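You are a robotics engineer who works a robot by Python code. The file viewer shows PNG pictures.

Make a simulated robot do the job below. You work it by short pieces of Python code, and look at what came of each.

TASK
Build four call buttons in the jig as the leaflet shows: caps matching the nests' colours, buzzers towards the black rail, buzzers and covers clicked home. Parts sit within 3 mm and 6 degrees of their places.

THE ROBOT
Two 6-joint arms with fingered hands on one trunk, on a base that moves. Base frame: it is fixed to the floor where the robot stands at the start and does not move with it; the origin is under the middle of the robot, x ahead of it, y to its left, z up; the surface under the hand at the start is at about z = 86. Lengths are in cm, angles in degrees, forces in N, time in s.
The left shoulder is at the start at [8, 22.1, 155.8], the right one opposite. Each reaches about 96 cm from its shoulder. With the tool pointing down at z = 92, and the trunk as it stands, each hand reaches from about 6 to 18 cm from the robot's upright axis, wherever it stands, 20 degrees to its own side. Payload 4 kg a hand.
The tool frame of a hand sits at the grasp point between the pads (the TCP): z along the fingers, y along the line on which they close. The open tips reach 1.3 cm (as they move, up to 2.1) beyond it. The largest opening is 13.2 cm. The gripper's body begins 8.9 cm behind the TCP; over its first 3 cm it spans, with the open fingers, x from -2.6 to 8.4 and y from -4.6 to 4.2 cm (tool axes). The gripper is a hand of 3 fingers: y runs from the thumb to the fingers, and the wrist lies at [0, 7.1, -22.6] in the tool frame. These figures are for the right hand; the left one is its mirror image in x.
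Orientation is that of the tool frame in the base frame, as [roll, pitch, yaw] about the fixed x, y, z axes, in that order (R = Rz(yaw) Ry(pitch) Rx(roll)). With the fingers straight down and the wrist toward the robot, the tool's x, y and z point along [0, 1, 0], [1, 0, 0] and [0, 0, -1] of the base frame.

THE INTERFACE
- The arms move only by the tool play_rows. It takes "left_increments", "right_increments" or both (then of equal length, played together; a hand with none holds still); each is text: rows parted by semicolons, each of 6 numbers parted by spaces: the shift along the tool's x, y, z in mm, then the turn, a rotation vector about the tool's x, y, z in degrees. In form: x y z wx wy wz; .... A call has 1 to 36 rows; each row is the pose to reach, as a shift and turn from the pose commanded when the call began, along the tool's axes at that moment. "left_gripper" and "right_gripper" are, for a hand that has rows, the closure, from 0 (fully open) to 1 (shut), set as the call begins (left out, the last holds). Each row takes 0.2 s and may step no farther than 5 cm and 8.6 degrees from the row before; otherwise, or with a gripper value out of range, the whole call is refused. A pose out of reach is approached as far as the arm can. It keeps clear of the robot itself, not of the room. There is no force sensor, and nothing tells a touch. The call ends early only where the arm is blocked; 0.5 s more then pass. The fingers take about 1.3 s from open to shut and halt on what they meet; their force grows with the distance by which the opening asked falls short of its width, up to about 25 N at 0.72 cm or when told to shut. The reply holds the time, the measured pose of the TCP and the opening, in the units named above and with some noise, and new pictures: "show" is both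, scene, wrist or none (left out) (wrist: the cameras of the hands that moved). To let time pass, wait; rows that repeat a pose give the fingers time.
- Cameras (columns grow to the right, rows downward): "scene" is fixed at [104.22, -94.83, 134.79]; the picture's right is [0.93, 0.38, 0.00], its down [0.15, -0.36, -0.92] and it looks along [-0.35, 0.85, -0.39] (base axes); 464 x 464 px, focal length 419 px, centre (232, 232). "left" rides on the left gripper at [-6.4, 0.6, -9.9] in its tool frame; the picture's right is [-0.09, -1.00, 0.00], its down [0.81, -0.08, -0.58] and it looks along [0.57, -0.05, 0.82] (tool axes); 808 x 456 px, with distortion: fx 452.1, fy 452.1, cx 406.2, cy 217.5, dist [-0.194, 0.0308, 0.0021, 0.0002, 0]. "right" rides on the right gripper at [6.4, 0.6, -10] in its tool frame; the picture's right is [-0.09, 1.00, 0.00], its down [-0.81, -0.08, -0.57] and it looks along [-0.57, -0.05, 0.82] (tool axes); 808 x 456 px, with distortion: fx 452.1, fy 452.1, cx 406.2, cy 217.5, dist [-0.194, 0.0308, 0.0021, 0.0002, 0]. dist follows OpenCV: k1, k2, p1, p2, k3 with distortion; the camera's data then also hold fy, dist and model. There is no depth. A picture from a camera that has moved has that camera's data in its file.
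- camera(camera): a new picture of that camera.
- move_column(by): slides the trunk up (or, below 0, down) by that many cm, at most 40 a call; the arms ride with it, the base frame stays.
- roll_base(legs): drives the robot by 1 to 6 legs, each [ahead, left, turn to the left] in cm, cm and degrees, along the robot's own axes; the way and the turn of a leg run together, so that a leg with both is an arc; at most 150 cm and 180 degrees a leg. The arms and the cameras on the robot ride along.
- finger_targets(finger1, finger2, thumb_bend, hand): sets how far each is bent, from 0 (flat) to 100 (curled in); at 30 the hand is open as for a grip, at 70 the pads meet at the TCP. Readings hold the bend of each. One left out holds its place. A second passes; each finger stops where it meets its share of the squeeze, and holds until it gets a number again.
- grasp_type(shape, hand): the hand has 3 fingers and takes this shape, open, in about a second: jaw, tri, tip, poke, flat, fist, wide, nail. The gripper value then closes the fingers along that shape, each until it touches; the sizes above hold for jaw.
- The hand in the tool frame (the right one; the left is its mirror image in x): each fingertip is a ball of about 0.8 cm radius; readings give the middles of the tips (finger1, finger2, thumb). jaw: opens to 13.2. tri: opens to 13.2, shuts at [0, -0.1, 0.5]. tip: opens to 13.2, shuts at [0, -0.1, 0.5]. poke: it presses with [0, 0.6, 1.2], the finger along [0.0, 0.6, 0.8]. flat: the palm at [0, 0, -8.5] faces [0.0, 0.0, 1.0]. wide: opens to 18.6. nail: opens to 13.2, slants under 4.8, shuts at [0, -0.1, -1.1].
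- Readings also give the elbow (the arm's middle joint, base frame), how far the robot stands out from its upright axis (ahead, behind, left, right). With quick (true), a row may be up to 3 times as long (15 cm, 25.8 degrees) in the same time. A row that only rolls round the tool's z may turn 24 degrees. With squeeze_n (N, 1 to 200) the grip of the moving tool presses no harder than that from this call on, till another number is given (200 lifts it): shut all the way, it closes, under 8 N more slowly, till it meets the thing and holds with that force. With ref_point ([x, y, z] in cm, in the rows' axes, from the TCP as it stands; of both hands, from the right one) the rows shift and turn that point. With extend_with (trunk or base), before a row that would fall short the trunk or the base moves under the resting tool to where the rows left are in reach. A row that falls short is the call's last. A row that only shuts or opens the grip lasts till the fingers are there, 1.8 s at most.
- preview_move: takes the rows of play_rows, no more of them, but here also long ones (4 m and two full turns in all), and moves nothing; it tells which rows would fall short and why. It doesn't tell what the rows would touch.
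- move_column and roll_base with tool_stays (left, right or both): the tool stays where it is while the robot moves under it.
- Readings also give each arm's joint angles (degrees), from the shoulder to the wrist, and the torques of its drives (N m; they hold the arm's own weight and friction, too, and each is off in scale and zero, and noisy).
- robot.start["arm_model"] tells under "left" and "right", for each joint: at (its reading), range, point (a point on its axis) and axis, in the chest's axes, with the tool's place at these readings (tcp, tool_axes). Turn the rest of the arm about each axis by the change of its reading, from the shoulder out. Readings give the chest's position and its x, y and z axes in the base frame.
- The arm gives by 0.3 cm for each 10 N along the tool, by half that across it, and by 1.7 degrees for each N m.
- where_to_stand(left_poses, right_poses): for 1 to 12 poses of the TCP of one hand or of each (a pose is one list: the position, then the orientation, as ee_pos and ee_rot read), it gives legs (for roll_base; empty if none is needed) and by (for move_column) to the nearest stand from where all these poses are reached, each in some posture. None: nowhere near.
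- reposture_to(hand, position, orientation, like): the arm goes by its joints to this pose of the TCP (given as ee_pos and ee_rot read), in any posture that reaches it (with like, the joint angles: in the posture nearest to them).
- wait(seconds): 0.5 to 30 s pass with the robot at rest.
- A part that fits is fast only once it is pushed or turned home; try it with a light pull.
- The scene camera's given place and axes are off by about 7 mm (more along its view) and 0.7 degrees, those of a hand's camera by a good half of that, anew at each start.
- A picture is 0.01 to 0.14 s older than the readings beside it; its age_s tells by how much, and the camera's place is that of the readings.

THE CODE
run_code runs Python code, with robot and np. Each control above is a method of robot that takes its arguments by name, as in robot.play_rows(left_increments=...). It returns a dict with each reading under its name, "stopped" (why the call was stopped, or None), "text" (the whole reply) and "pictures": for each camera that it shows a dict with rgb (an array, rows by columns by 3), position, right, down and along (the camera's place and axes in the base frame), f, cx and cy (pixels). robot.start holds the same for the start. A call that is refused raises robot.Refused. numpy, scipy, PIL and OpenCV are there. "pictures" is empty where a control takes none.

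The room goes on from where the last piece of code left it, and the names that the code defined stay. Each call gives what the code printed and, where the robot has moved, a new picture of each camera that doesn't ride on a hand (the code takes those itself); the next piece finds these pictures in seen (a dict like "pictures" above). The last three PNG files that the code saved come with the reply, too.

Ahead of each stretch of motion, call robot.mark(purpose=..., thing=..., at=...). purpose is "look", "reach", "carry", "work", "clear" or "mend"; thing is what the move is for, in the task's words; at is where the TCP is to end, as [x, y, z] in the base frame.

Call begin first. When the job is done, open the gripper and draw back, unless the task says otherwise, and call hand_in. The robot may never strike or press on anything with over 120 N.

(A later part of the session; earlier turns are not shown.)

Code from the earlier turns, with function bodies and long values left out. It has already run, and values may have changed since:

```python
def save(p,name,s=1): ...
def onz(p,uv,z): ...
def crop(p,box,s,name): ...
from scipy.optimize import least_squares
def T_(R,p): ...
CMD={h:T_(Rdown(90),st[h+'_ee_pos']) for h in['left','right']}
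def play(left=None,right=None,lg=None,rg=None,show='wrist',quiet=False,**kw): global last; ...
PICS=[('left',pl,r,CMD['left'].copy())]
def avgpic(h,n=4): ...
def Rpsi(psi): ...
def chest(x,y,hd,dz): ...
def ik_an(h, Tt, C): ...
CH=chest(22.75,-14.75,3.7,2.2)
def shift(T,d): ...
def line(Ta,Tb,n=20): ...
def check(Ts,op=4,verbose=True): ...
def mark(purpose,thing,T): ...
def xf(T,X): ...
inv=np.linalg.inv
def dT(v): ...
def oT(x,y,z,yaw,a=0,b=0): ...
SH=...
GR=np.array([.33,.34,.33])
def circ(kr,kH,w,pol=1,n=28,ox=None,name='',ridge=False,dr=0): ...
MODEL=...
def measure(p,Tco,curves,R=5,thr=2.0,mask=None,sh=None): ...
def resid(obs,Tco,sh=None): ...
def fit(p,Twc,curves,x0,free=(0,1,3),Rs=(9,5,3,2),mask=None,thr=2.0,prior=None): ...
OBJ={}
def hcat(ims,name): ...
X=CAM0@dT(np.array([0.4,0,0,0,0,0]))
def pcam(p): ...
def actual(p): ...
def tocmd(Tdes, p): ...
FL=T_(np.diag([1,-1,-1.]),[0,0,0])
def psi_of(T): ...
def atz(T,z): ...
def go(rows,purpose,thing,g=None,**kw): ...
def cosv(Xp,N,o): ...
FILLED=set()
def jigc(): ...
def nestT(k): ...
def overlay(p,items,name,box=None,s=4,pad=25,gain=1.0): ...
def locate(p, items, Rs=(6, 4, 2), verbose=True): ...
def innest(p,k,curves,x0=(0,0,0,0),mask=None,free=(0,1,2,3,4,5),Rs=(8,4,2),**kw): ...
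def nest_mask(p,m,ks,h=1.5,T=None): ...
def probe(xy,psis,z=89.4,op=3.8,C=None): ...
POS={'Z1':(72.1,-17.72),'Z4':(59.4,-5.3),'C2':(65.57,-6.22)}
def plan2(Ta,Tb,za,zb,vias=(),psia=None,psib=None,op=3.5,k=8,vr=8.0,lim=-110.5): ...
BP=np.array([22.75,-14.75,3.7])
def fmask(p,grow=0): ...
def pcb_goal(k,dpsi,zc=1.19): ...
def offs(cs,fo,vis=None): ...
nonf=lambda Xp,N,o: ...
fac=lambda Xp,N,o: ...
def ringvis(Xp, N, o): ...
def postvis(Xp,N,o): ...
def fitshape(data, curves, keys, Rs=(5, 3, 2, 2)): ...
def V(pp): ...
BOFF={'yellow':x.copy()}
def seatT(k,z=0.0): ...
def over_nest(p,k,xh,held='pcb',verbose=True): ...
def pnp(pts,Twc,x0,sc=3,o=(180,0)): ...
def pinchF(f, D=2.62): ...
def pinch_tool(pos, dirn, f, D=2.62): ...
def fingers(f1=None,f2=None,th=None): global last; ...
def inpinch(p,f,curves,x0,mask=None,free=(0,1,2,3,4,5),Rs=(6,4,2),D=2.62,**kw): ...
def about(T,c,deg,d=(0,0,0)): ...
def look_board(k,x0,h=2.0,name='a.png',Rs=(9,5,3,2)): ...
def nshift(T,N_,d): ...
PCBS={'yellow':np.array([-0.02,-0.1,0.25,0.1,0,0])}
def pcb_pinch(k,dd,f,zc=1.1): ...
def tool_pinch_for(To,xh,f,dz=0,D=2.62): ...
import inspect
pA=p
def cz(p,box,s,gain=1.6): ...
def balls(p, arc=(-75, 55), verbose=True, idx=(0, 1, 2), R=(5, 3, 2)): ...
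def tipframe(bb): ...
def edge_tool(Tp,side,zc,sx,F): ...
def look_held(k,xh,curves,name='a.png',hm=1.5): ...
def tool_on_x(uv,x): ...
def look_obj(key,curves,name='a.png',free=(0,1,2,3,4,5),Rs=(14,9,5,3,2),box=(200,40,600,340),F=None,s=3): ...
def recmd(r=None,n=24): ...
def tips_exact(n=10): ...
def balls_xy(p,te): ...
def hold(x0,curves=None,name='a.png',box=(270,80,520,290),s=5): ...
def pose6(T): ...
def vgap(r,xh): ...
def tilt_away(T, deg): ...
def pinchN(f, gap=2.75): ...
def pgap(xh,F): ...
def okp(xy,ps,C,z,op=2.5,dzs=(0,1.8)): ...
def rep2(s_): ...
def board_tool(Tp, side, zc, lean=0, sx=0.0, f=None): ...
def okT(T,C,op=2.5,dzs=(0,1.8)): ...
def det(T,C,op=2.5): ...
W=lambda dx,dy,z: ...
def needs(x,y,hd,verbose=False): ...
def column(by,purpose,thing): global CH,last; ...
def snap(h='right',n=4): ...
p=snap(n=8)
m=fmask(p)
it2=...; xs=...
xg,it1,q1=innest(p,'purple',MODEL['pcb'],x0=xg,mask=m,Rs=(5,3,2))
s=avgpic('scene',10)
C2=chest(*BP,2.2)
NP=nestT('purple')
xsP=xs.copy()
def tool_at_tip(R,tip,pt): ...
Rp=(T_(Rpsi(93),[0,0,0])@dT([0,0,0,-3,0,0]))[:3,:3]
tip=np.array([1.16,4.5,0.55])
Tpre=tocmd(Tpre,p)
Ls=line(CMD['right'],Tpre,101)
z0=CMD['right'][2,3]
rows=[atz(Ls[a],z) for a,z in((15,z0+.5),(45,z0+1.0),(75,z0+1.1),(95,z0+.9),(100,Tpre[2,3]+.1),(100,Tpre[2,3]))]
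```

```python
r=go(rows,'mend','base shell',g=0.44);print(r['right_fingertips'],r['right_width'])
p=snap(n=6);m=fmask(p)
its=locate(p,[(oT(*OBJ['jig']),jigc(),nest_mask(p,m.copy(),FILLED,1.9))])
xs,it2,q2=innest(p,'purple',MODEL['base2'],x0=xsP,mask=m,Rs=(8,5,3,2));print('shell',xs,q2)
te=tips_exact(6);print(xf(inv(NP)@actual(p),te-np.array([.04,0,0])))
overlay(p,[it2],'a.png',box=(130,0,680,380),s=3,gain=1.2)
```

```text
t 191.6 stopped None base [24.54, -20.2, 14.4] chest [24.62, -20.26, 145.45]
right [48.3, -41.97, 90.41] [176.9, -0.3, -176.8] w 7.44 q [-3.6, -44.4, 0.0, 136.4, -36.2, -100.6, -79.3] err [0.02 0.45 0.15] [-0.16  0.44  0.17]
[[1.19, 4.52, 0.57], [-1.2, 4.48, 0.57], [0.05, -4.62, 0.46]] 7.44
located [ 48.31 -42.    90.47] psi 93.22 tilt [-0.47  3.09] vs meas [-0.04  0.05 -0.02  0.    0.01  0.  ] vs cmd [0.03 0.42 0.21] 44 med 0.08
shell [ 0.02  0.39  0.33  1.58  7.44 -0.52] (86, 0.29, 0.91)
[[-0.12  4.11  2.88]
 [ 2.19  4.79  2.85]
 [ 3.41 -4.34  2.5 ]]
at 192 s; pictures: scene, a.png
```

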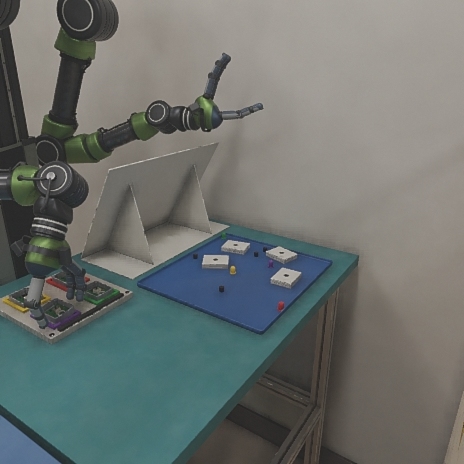

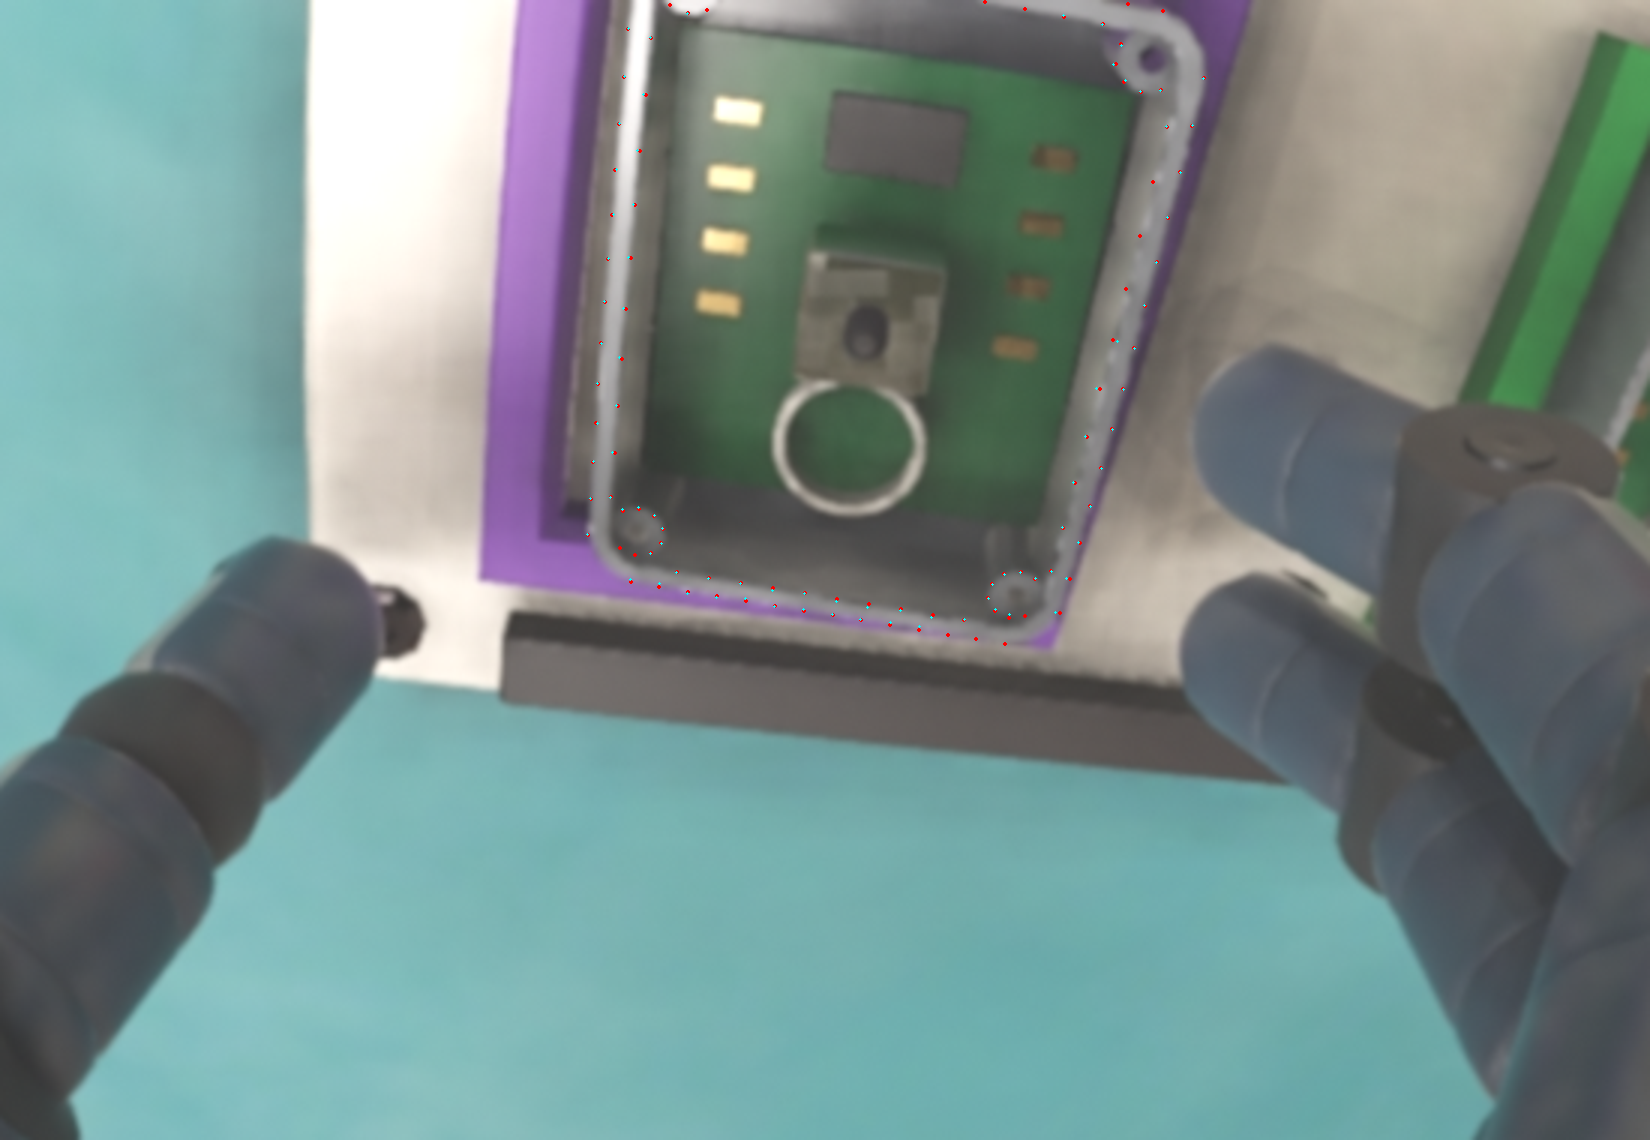

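```python
t1=xf(inv(NP)@actual(p),te-np.array([.04,0,0]))[0];T0=CMD['right'].copy()
rows=[nshift(T0,NP,np.array(w)-t1) for w in[(0,3.9,2.2),(0,3.55,1.72),(0,3.2,1.7),(0,2.95,1.7),(0,2.82,1.7),(0,3.2,1.75),(0,3.6,2.1)]]
r=go(rows,'mend','base shell')
p=snap(n=6);m=fmask(p)
its=locate(p,[(oT(*OBJ['jig']),jigc(),nest_mask(p,m.copy(),FILLED,1.6))])
best=None
for x0 in[(0,0,0.07,0,0,0),xsP,(0,0.1,0.3,0,7,0)]:
    xs,it2,q2=innest(p,'purple',MODEL['base2'],x0=x0,mask=m,Rs=(6,4,3,2));print('shell',xs,q2)
    if best is None or q2[0]*q2[2]>best[0]:best=(q2[0]*q2[2],xs,it2)
_,xs,it2=best
xg,it1,q1=innest(p,'purple',MODEL['pcb'],x0=pose6(oT(*xs)@oT(.06,0,.15,1)),mask=m,Rs=(6,4,3,2));print('board',xg,q1)
overlay(p,[it1,it2],'a.png',box=(130,0,680,380),s=3,gain=1.2)
```

```text
t 193.5 stopped None base [24.54, -20.2, 14.4] chest [24.63, -20.27, 145.45]
right [48.18, -42.57, 89.72] [177.0, -0.3, -176.8] w 7.41 q [-1.0, -44.8, 0.0, 135.3, -36.4, -97.9, -80.6] err [-0.1   0.38  0.24] [-0.06  0.44  0.16]
located [ 48.18 -42.57  89.78] psi 93.23 tilt [-0.44  2.99] vs meas [-0.03  0.07 -0.01 -0.01 -0.01 -0.01] vs cmd [-0.11  0.38  0.3 ] 38 med 0.10
shell [-0.04 -0.06  0.06 -0.   -0.1  -0.12] (89, 0.22, 0.93)
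shell [ 0.02  0.29  0.71  1.15  1.9  -4.47] (34, 0.18, 0.76)
shell [ 0.1   0.22  0.18  0.89 16.68 -5.98] (53, 0.29, 0.74)
board [ 0.02 -0.08  0.24  1.15 -0.82 -0.31] (153, 0.2, 0.96)
at 194 s; pictures: scene, a.png
```

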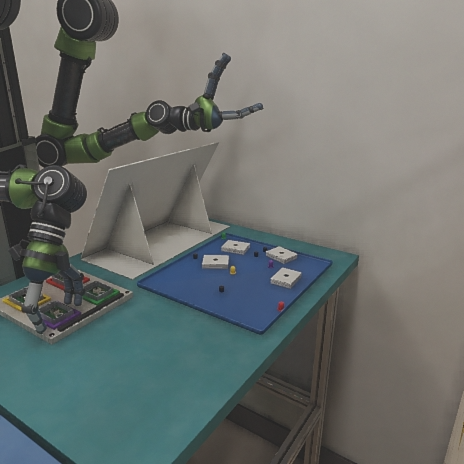

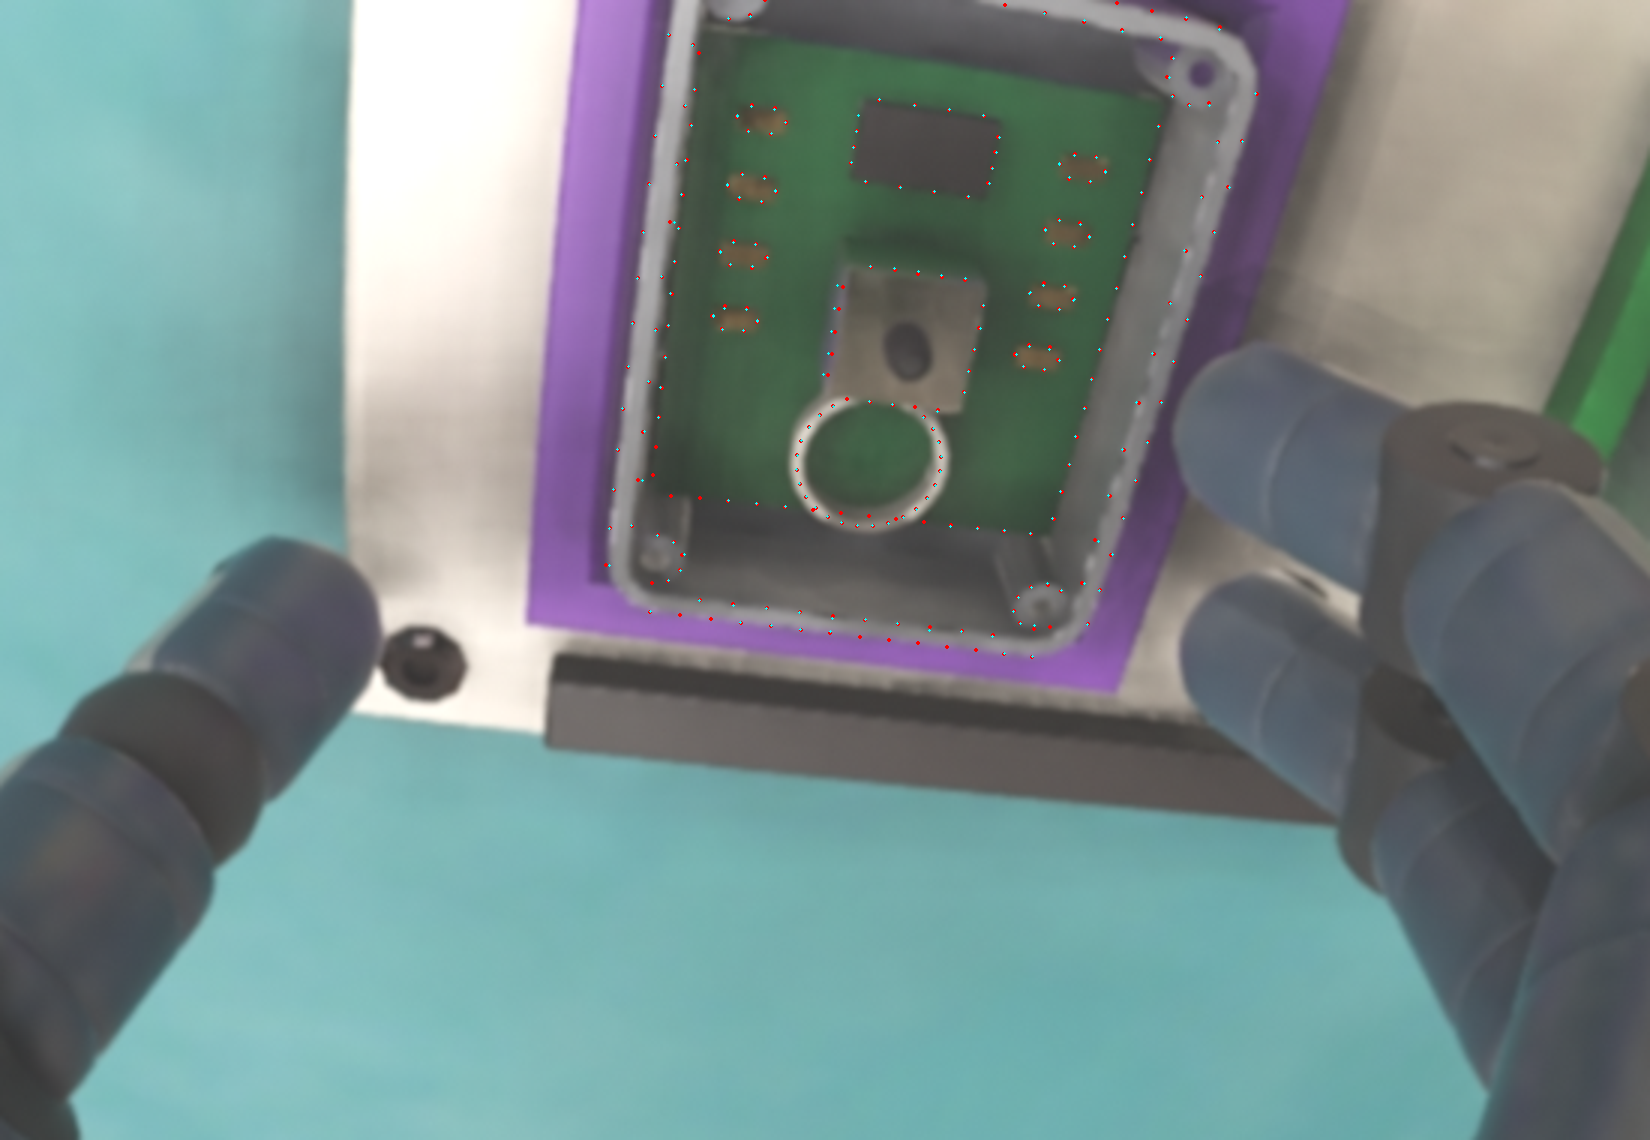

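```python
PCBS['purple']=xg.copy();BOFF['purple']=xs.copy()
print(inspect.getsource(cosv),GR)
BL=np.array([-0.3,0,1.0])
def cylside(kr,z0,z1,o,w,pol,n=5):
    out=[];a=np.arctan2(o[1],o[0]);D=np.hypot(o[0],o[1])
    for sg in(1,-1):
        def f(s,sg=sg):
            r=s[kr];b=a+sg*np.arccos(min(r/D,.99));N=np.array([np.cos(b),np.sin(b),0]);zz=np.linspace(z0(s),z1(s),n)
            return np.c_[np.tile(r*N[:2],(n,1)),zz],np.tile([0,0,1.],(n,1)),np.tile(N,(n,1))
        out.append(dict(f=f,w=w,pol=pol,name='side'))
    return out
def buzc(o,w=None,pol=-1,near=True,bot=True):
    w=BL if w is None else w
    cs=[dict(c,vis=lambda A,N,o:cosv(A,N,o)<0.0) for c in circ('zr','zH',w,pol=pol,n=32,name='topfar')]
    if near:cs+=[dict(c,vis=lambda A,N,o:cosv(A,N,o)>0.12) for c in circ('zr','zH',GR,pol=1,n=32,name='topnear')]
    if bot:cs+=[dict(c,vis=lambda A,N,o:cosv(A,N,o)>0.1) for c in circ('zr','zero',w,pol=pol,n=24,name='bot')]
    cs+=circ('zh','zH',GR,pol=-1,n=10,name='hole')
    if np.hypot(o[0],o[1])>2:cs+=cylside('zr',lambda s:.15,lambda s:s['zH']-.1,o,w,pol)
    return cs
SH['zh']=0.14;SH['zH']=1.0
idz=[i for i,(h,p_,r_,c_) in enumerate(PICS) if h=='right' and abs(r_['time_s']-127.2)<.05][0];pz=PICS[idz][1]
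c0=onz(pcam(pz),np.array([[200+1124/3,40+140/3]]),87.6);print(c0)
x0=[c0[0],c0[1],86.6,0];o=xf(inv(oT(*x0)),V(pz)[:3,3])[0]
cs=buzc(o);xs_,ob=fitshape([(pz,V(pz),x0+[0,0],None)],cs,['zH','zh'],Rs=(5,3,2));print(xs_)
overlay(pz,[(inv(V(pz))@oT(*xs_[0]),cs,ob[0])],'a.png',s=10,pad=12,gain=1.5)
```

```text
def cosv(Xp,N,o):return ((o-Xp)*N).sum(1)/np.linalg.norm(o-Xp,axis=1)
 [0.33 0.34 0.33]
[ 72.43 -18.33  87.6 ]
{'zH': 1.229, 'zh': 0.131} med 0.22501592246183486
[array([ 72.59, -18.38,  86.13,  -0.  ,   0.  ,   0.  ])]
at 194 s; pictures: a.png
```

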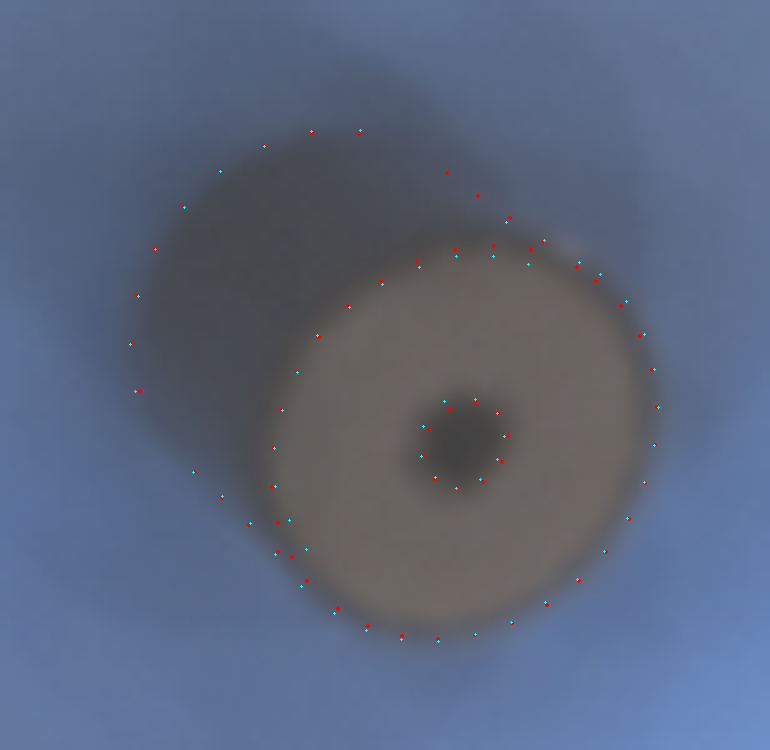

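```python
SH['zr2']=0.55;SH['zH']=1.18;SH['zr']=0.58
def buzc(o,w=None,pol=-1,near=True,bot=True):
    w=BL if w is None else w
    cs=[dict(c,vis=lambda A,N,o:cosv(A,N,o)<0.0) for c in circ('zr','zH',w,pol=pol,n=32,name='topfar')]
    if near:cs+=[dict(c,vis=lambda A,N,o:cosv(A,N,o)>0.12) for c in circ('zr2','zH',GR,pol=1,n=32,name='topnear')]
    if bot:cs+=[dict(c,vis=lambda A,N,o:cosv(A,N,o)>0.1) for c in circ('zr','zero',w,pol=pol,n=24,name='bot')]
    cs+=circ('zh','zH',GR,pol=-1,n=10,name='hole')
    if np.hypot(o[0],o[1])>2:cs+=cylside('zr',lambda s:.15,lambda s:s['zH']-.1,o,w,pol)
    return cs
def fit_fixed(data,mk,keys,Rs=(5,3,2,2)):
    # data: (picture, Twc, x0); x,y free, z fixed
    xs=[np.array(d[2],float) for d in data]
    for R in Rs:
        cs=[mk(xf(inv(oT(*x)),d[1][:3,3])[0]) for d,x in zip(data,xs)]
        ob=[measure(d[0],inv(d[1])@oT(*x),c,R,1.5,fmask(d[0])) for d,x,c in zip(data,xs,cs)]
        def un(v):
            s=dict(SH);s.update(zip(keys,v));return s,[np.r_[v[len(keys)+2*i:len(keys)+2*i+2],x[2:]] for i,x in enumerate(xs)]
        v0=np.r_[[SH[k] for k in keys],np.concatenate([x[:2] for x in xs])]
        def f(v):
            s,ys=un(v);return np.concatenate([resid(o,inv(d[1])@oT(*y),s) for o,d,y in zip(ob,data,ys)]+[(v-v0)*.1])
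        sol=least_squares(f,v0,loss='cauchy',f_scale=.5,max_nfev=15);s,xs=un(sol.x);SH.update(s)
    print({k:round(float(SH[k]),3) for k in keys},np.median(np.abs(sol.fun)).round(2));return xs,[(inv(d[1])@oT(*x),c,o) for d,x,c,o in zip(data,xs,cs,ob)]
xb_,_,q_=fit(pz,V(pz),MODEL['pcb'],[69.08,-22.47,86.65,113.7],free=(0,1,2,3),mask=fmask(pz),Rs=(4,2));print(xb_,q_)
p2=PICS[idz+1][1];xb2,_,q_=fit(p2,V(p2),MODEL['pcb'],[69.04,-22.5,86.55,113.7],free=(0,1,2,3),mask=fmask(p2),Rs=(4,2));print(xb2,q_)
xb3,_,q_=fit(pA,V(pA),MODEL['pcb'],OBJ['P2']*0+[83.46,-27.44,86.59,-12.7,0,0],free=(0,1,2,3),mask=fmask(pA),Rs=(4,2));print(xb3,q_)
xs_,its=fit_fixed([(pz,V(pz),[72.4,-18.3,xb_[2],0]),(p2,V(p2),[72.4,-18.35,xb2[2],0])],buzc,['zr','zr2','zH','zh']);print(xs_)
hcat([overlay(pp,[it],None,s=9,pad=12,gain=1.5) for pp,it in zip((pz,p2),its)],'a.png')
```

```text
[ 69.1  -22.49  86.66 113.63   0.     0.  ] (111, 0.12, 0.98)
[ 69.04 -22.51  86.55 113.55   0.     0.  ] (114, 0.2, 0.89)
[ 83.71 -27.43  86.44 -12.82   0.     0.  ] (136, 0.26, 0.99)
{'zr': 0.594, 'zr2': 0.548, 'zH': 1.117, 'zh': 0.133} 0.17
[array([ 72.33, -18.31,  86.66,   0.  ]), array([ 72.28, -18.32,  86.55,   0.  ])]
at 194 s; pictures: a.png
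```

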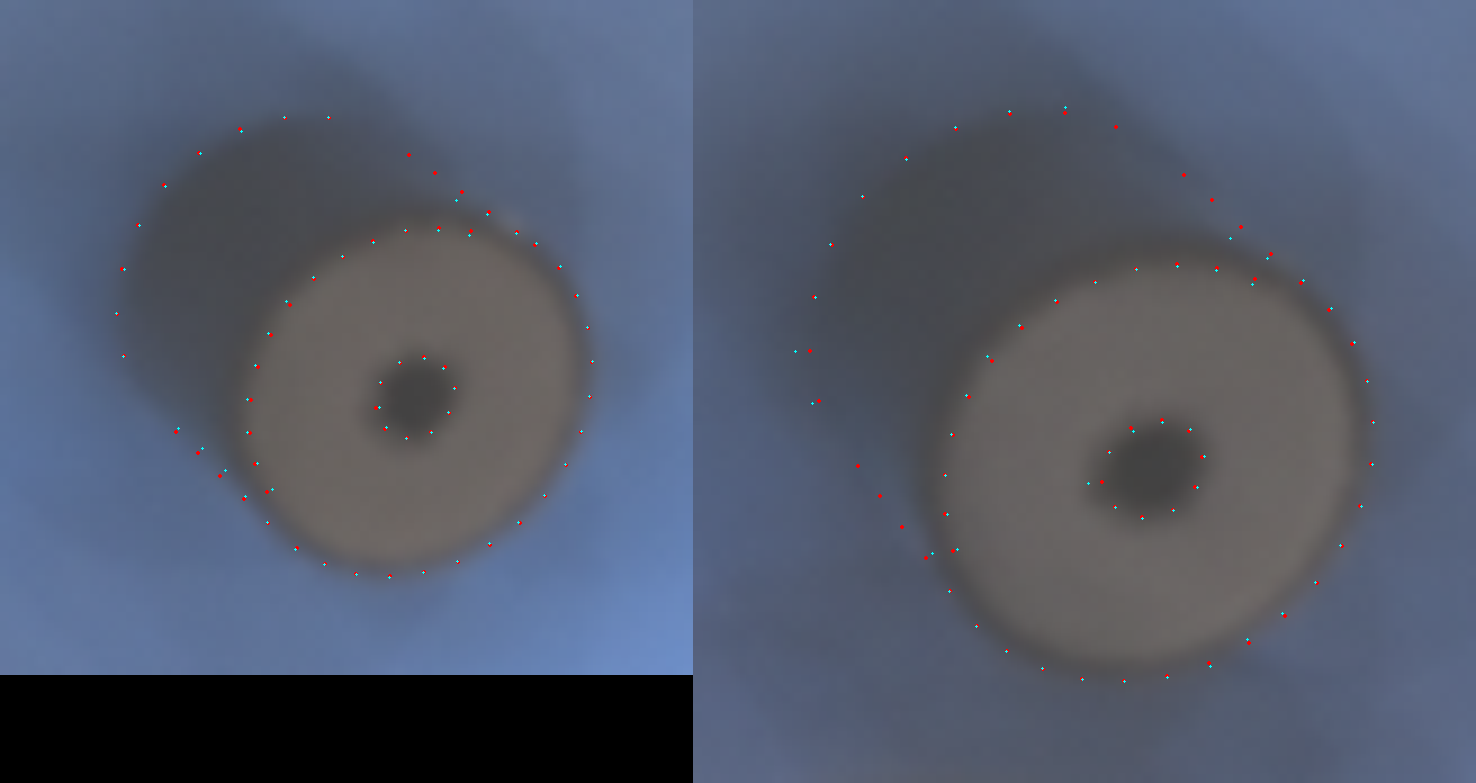

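```python
SH['zH']=1.15
r=column(12.7,'clear','board')
p=snap(n=8);pJig=p;save(p,'a.png',1.5)
mark('reach','buzzer',CMD['right']);r=robot.grasp_type(shape='jaw',hand='right');last=r;print(r['right_fingertips'],r['time_s'])
rep2((*BP,2.2))
```

```text
trunk moved 12.71
t 195.7 stopped None base [24.54, -20.2, 14.4] chest [24.54, -20.12, 158.08]
right [48.05, -42.53, 102.4] [176.9, -0.3, -176.7] w 7.41 q [-1.1, -44.8, 0.0, 135.2, -36.3, -97.9, -80.6] err [-0.23  0.42  0.22] [-0.16  0.44  0.07]
[[1.13, 7.28, 0.68], [-1.23, 7.26, 0.5], [0.03, -7.38, 0.47]] 196.6
(np.float64(24.239533018741785), np.float64(-20.49543162289376), np.float64(14.440203496871394), 2.2) P2:++ P4:-- Z1:++++-+++ Z2:-++----+ Z3:-+------ Z4:-+++---- red:+++---++ yel:++++++++ pur:+++----+ grn:-+++---- C1:+--+ C2:+++- C3:---- C4:-+-+ 
      g: nail -+ Z --++ C -+-+ p: nail +- Z ++-- C +--- r: nail -- Z --++ C -+++ y: nail +- Z ++-- C +---
at 197 s; pictures: scene, a.png
```

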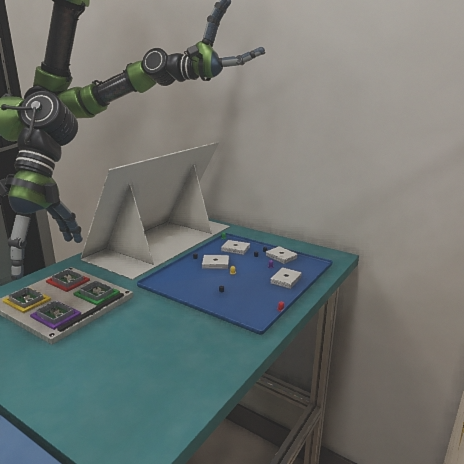

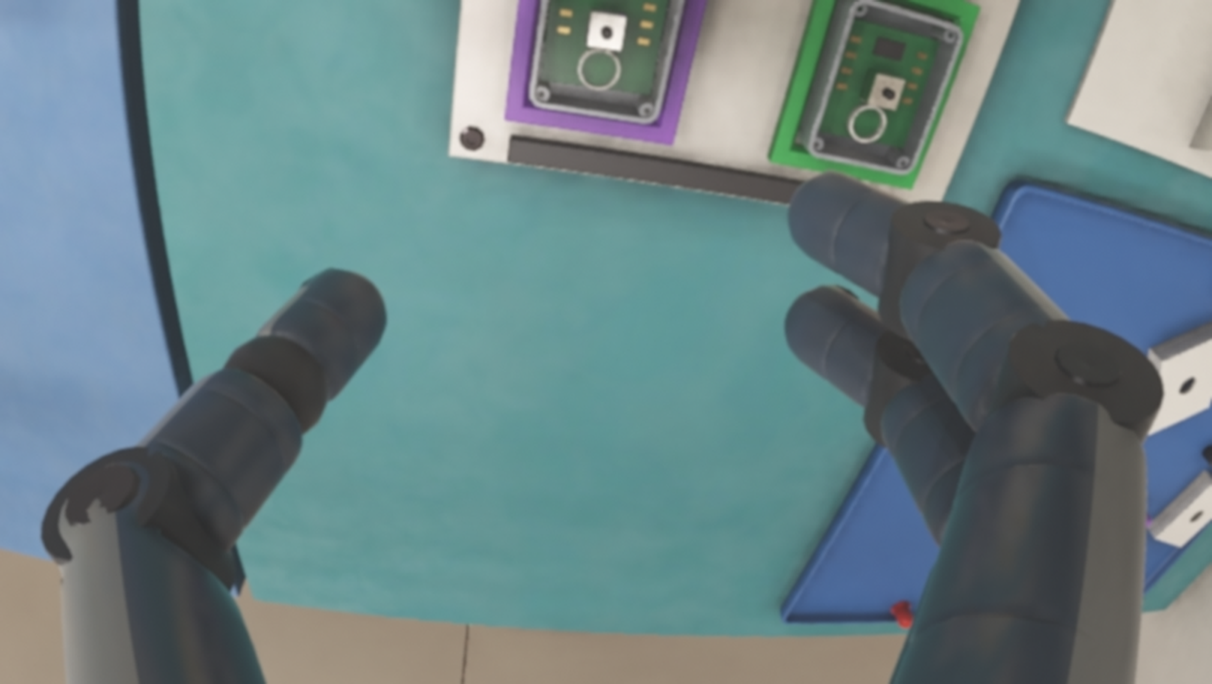

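```python
def pinchJ(f,D=2.72):
    sx=1.2 if f==1 else -1.2;h=np.sqrt(D*D-1.44);a=np.array([-.04,-h/2-0.03,0.385]);b=np.array([sx-.04,h/2-0.03,0.50])
    y=(b-a)/np.linalg.norm(b-a);z=np.array([0,0,1.]);z-=y*(z@y);z/=np.linalg.norm(z);return T_(np.c_[np.cross(y,z),y,z],(a+b)/2)
J={1:pinchJ(1),2:pinchJ(2)}
def ztool(pos,psi,f,lean=3.0):
    # pinch centre at pos, tool y heading psi; lean>0 raises the idle finger
    sg=1 if f==1 else -1
    return T_(Rpsi(psi+sg*26.2),pos)@dT([0,0,0,0,-sg*lean,0])@inv(J[f])
TJ=np.array([[1.16,1.2,.5],[-1.24,1.2,.5],[-.04,-1.25,.385]])
for f in(1,2):T=ztool([0,0,0],-102,f);print(f,psi_of(T),xf(T,TJ).round(2).tolist())
ZP={'Z1':np.array([72.3,-18.31]),'Z2':np.array(POS['Z2']),'Z3':np.array(POS['Z3']),'Z4':np.array(POS['Z4'])}
Tpre=ztool([*ZP['Z1'],86.6+3.0],-60,1)
for vias in([(60,-34,97,30),(69,-23,92.5,-35)],[(62,-36,97,35),(71,-25,92.5,-25)]):
    rows,ok=plan2(CMD['right'],Tpre,0,90.6,vias=vias,psia=93,psib=-60,op=2.0,vr=8.4,lim=-109.5);print(ok)
```

```text
1 -101.8659047162844 [[0.33, -1.33, 0.0], [-2.01, -0.83, 0.07], [-0.33, 1.32, 0.0]]
2 -102.1340952837156 [[1.5, -1.58, 0.07], [-0.84, -1.08, 0.0], [0.84, 1.07, 0.0]]
rows 21 joint margin 5.3 stand clear 8.5 max dq [ 2.  5.  0.  7.  5.  7. 10.] tilt 24 
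 low z [100.6  99.8  98.9  98.   97.2  96.5  95.8  95.2  94.7  94.3  93.9  93.5  93.1  92.7  92.3  91.9  91.4  90.8  90.1  89.4  88.7] 
 q end [ -9.   6.   0.  76.  36. -89.  81.]
True
rows 21 joint margin 5.3 stand clear 10.2 max dq [ 2.  6.  0.  6.  5.  7. 10.] tilt 23 
 low z [100.6  99.9  98.9  97.9  97.   96.2  95.5  94.9  94.3  93.8  93.3  92.8  92.4  92.   91.6  91.2  90.8  90.3  89.8  89.3  88.7] 
 q end [ -9.   6.   0.  76.  36. -89.  81.]
True
at 197 s; pictures: none, as the robot has not moved
```

```python
r=go(rows,'reach','buzzer',g=0.85,squeeze_n=12);print(r['right_fingertips'])
def fit_buz(p,Twc,x0,free=(0,1,2),Rs=(12,7,4,2,2),mask=None,prior=None,**kw):
    x=np.array(list(x0)+[0]*(6-len(x0)),float);m=fmask(p) if mask is None else mask
    for i,R in enumerate(Rs):
        cs=buzc(xf(inv(oT(*x)),Twc[:3,3])[0],**kw)
        if R>5:cs=[c for c in cs if c['name']!='hole']
        fr=[k for k in free if k<2] if R>3 else free
        x,obs,q_=fit(p,Twc,cs,x,free=fr,Rs=(R,),mask=m,thr=1.2,prior=None if prior is None or R>3 else prior)
    return x,(inv(Twc)@oT(*x),cs,obs),q_
def look_buz(key,f,name='a.png'):
    p=snap(n=8);x0=[*ZP[key],86.6]
    x,it,q_=fit_buz(p,V(p),x0,free=(0,1));x3,it3,q3=fit_buz(p,V(p),x,free=(0,1,2),Rs=(3,2,2));print('floor fixed',x[:3],q_,'free',x3[:3],q3)
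    print(' pinch',(actual(p)@J[f])[:3,3]-x[:3]);overlay(p,[it],name,box=(270,60,520,290),s=5,gain=1.4);return p,x,x3
p,x,x3=look_buz('Z1',1)
```

```text
t 202.0 stopped None base [24.54, -20.2, 14.4] chest [24.73, -20.07, 158.01]
right [71.62, -18.31, 90.27] [176.6, 1.9, 29.8] w 1.95 q [-9.6, 5.2, 0.0, 78.0, 36.1, -89.3, 82.5] err [-0.21  0.28  0.21] [ 0.1  -0.29  0.22]
[[1.2, 1.75, 0.56], [-1.18, 1.8, 0.71], [0.02, -1.94, 0.33]]
floor fixed [ 72.39 -18.28  86.6 ] (57, 0.17, 0.98) free [ 72.35 -18.3   86.52] (58, 0.17, 0.98)
 pinch [-0.24  0.2   3.27]
at 202 s; pictures: scene, a.png
```

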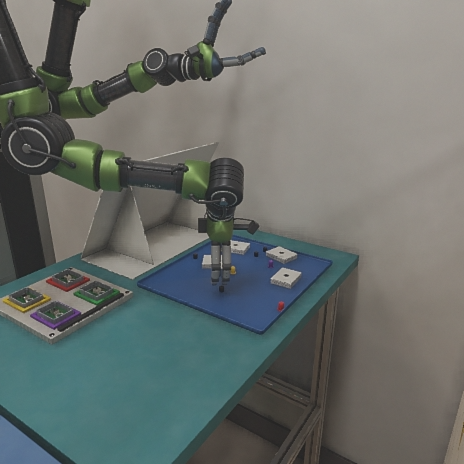

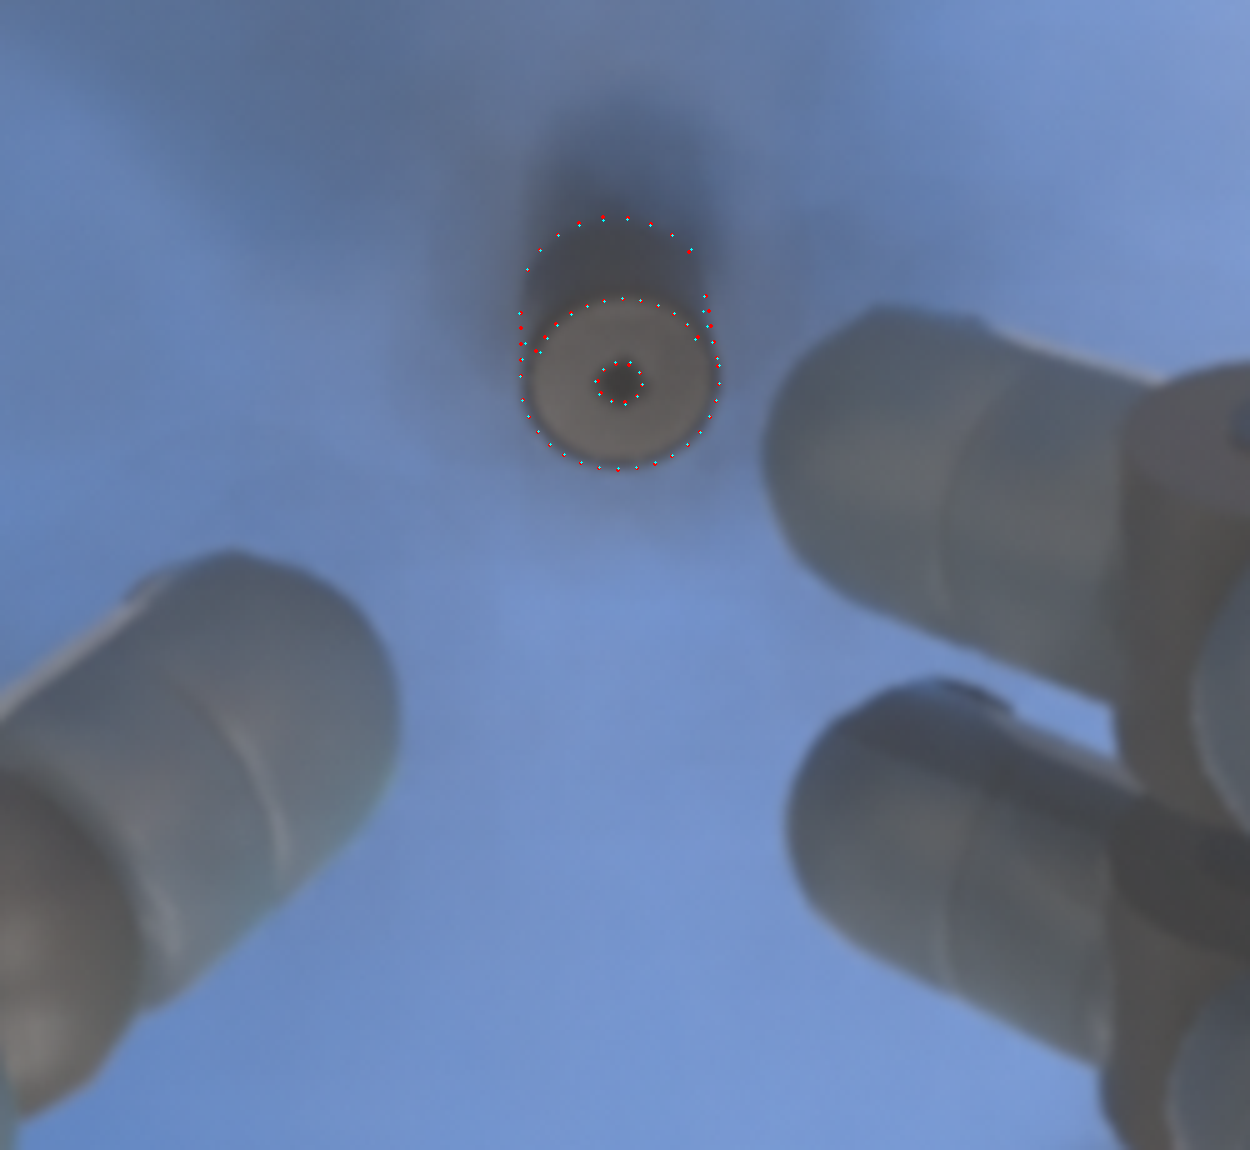

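```python
zb=(x[:3]+x3[:3])/2;ZP['Z1']=zb[:2]
Tc=tocmd(ztool(zb+[0,0,1.17],-60,1),p)
Ls=line(CMD['right'],Tc,101);rows=[T_(Ls[a][:3,:3],np.r_[Ls[a][:2,3],Ls[c][2,3]]) for a,c in((60,30),(100,70),(100,100))]
r=go(rows,'reach','buzzer')
def zhold(f,x0=(0,0,-1.2),free=(0,1,2),name='a.png',p=None,**kw):
    # buzzer pose in the upright pinch frame (x across the pinch line, y along it, z up)
    p=snap(n=8) if p is None else p;Fp=J[f]@dT([0,0,0,0,(1 if f==1 else -1)*3.0,0])@FL;Tpc=inv(Fp)@X
    x,it,q_=fit_buz(p,Tpc,x0,free=free,**kw);print('buzzer in pinch',x,q_)
    if name:overlay(p,[it],name,box=(290,90,490,270),s=6,gain=1.5)
    return p,x,it
def ZF(f):return J[f]@dT([0,0,0,0,(1 if f==1 else -1)*3.0,0])@FL
p,xz,it=zhold(1)
```

```text
t 203.0 stopped None base [24.54, -20.2, 14.4] chest [24.7, -20.08, 158.01]
right [71.79, -18.49, 88.09] [176.4, 1.5, 30.3] w 1.95 q [-9.3, 6.2, 0.0, 72.9, 36.1, -86.2, 79.2] err [-0.26  0.31  0.18] [-0.04 -0.15 -0.03]
buzzer in pinch [ 0.03 -0.07 -1.09  0.    0.    0.  ] (54, 0.18, 0.89)
at 203 s; pictures: scene, a.png
```

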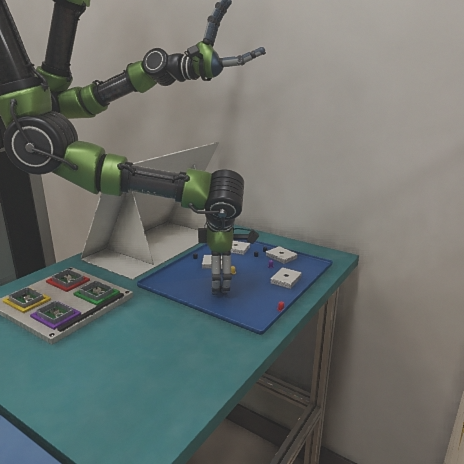

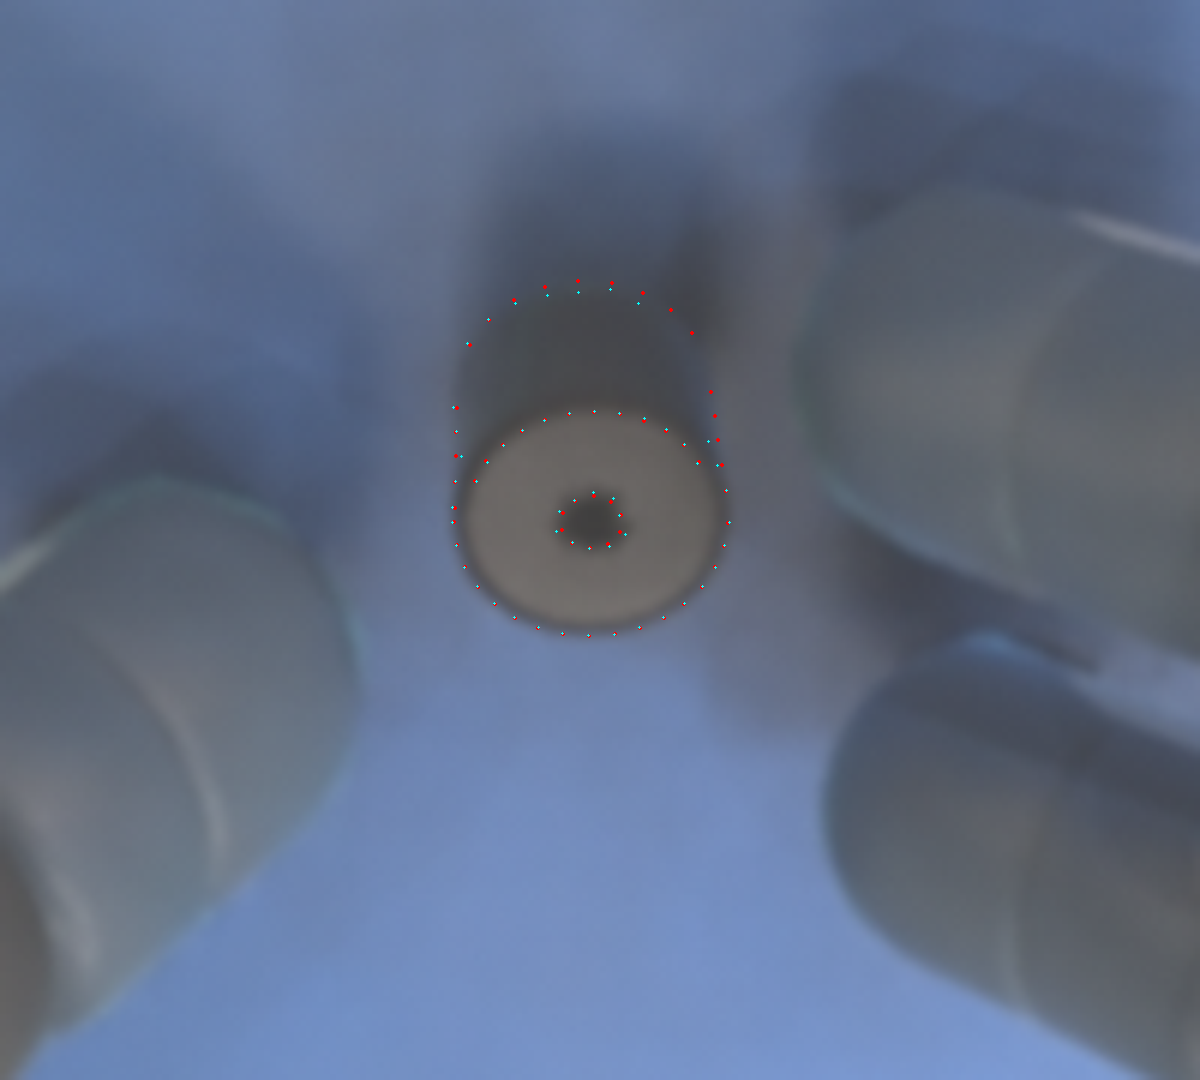

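```python
T0=shift(CMD['right'],[0,0,0.2]);mark('reach','buzzer',T0)
r=play(right=[T0]*5,rg=0.96,show=None,squeeze_n=2.5);print(r['right_fingertips'])
p,xz,it=zhold(1,xz[:3]);xz0=xz.copy()
```

```text
t 204.2 stopped None base [24.54, -20.2, 14.4] chest [24.72, -20.07, 158.01]
right [71.88, -18.48, 88.32] [176.5, 1.5, 30.1] w 0.73 q [-9.1, 6.2, 0.0, 73.3, 36.1, -86.6, 79.3] err [-0.17  0.32  0.21] [ 0.07 -0.16  0.17]
[[1.25, 1.08, 0.52], [-1.21, 0.92, 0.46], [0.01, -1.22, 0.34]]
buzzer in pinch [-0.03  0.09 -1.33  0.    0.    0.  ] (32, 0.2, 0.88)
at 204 s; pictures: scene, a.png
```

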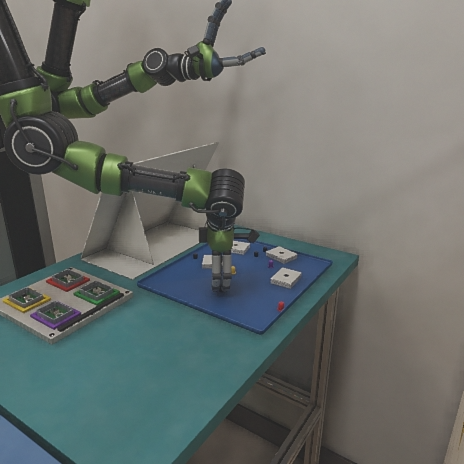

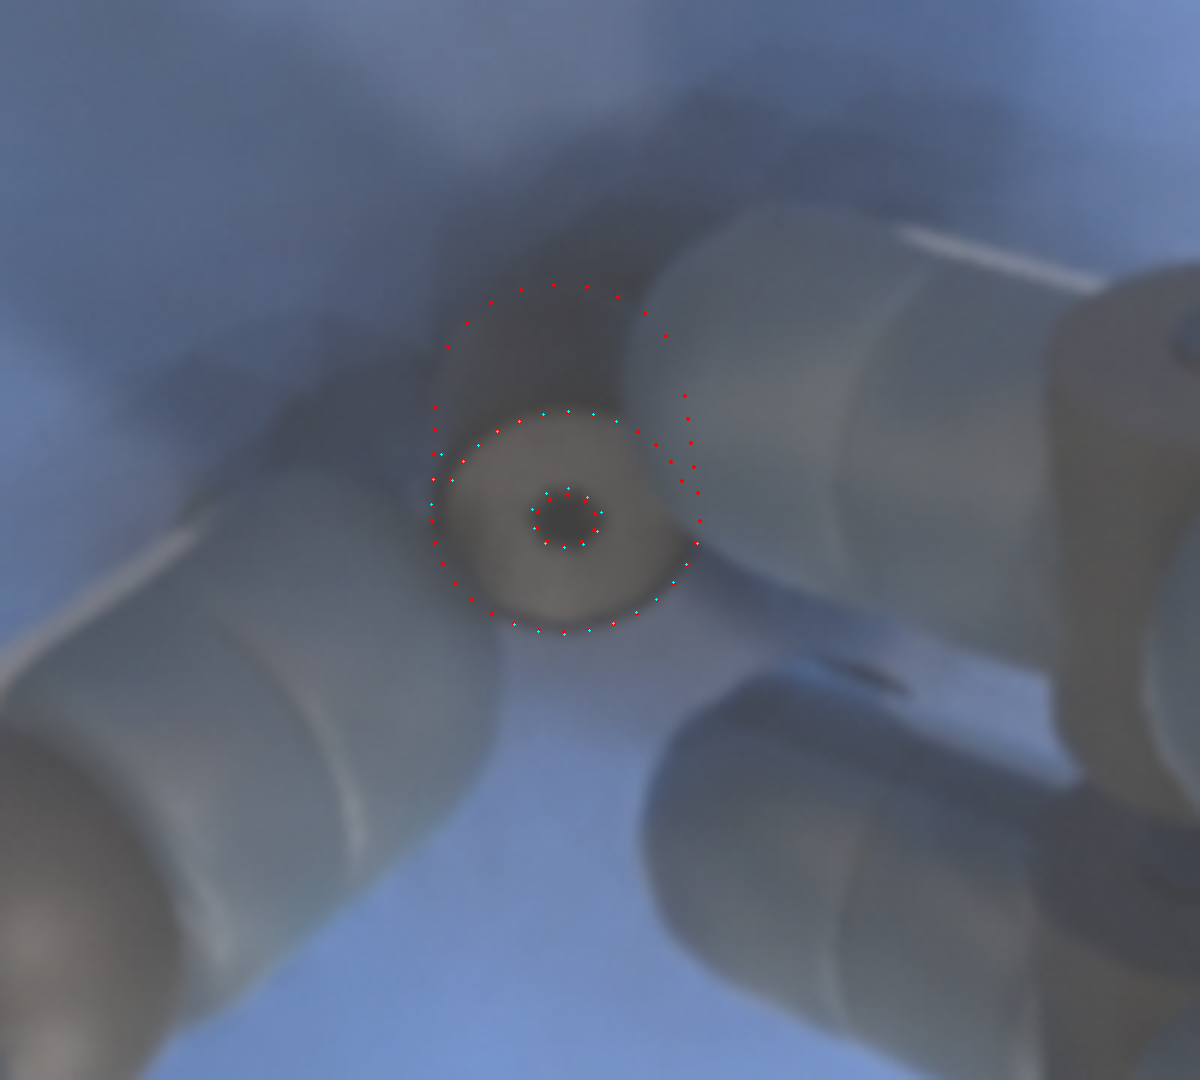

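```python
rows=[shift(T0,d) for d in([0,0,0.5],[-.1,-.05,1.1],[-.3,-.15,1.6])]
r=go(rows,'carry','buzzer');print(r['right_fingertips'])
p,xz,it=zhold(1,xz[:3],Rs=(4,3,2,2));print(xz-xz0)
```

```text
t 205.2 stopped None base [24.54, -20.2, 14.4] chest [24.7, -20.09, 158.01]
right [71.74, -18.79, 89.84] [176.5, 1.5, 30.1] w 0.69 q [-9.0, 5.0, 0.0, 77.5, 36.0, -89.1, 81.0] err [-0.01  0.16  0.13] [ 0.07 -0.16  0.17]
[[1.27, 1.07, 0.54], [-1.21, 0.92, 0.46], [0.01, -1.22, 0.34]]
buzzer in pinch [-0.1   0.15 -1.51  0.    0.    0.  ] (40, 0.17, 0.93)
[-0.07  0.06 -0.19  0.    0.    0.  ]
at 205 s; pictures: scene, a.png
```

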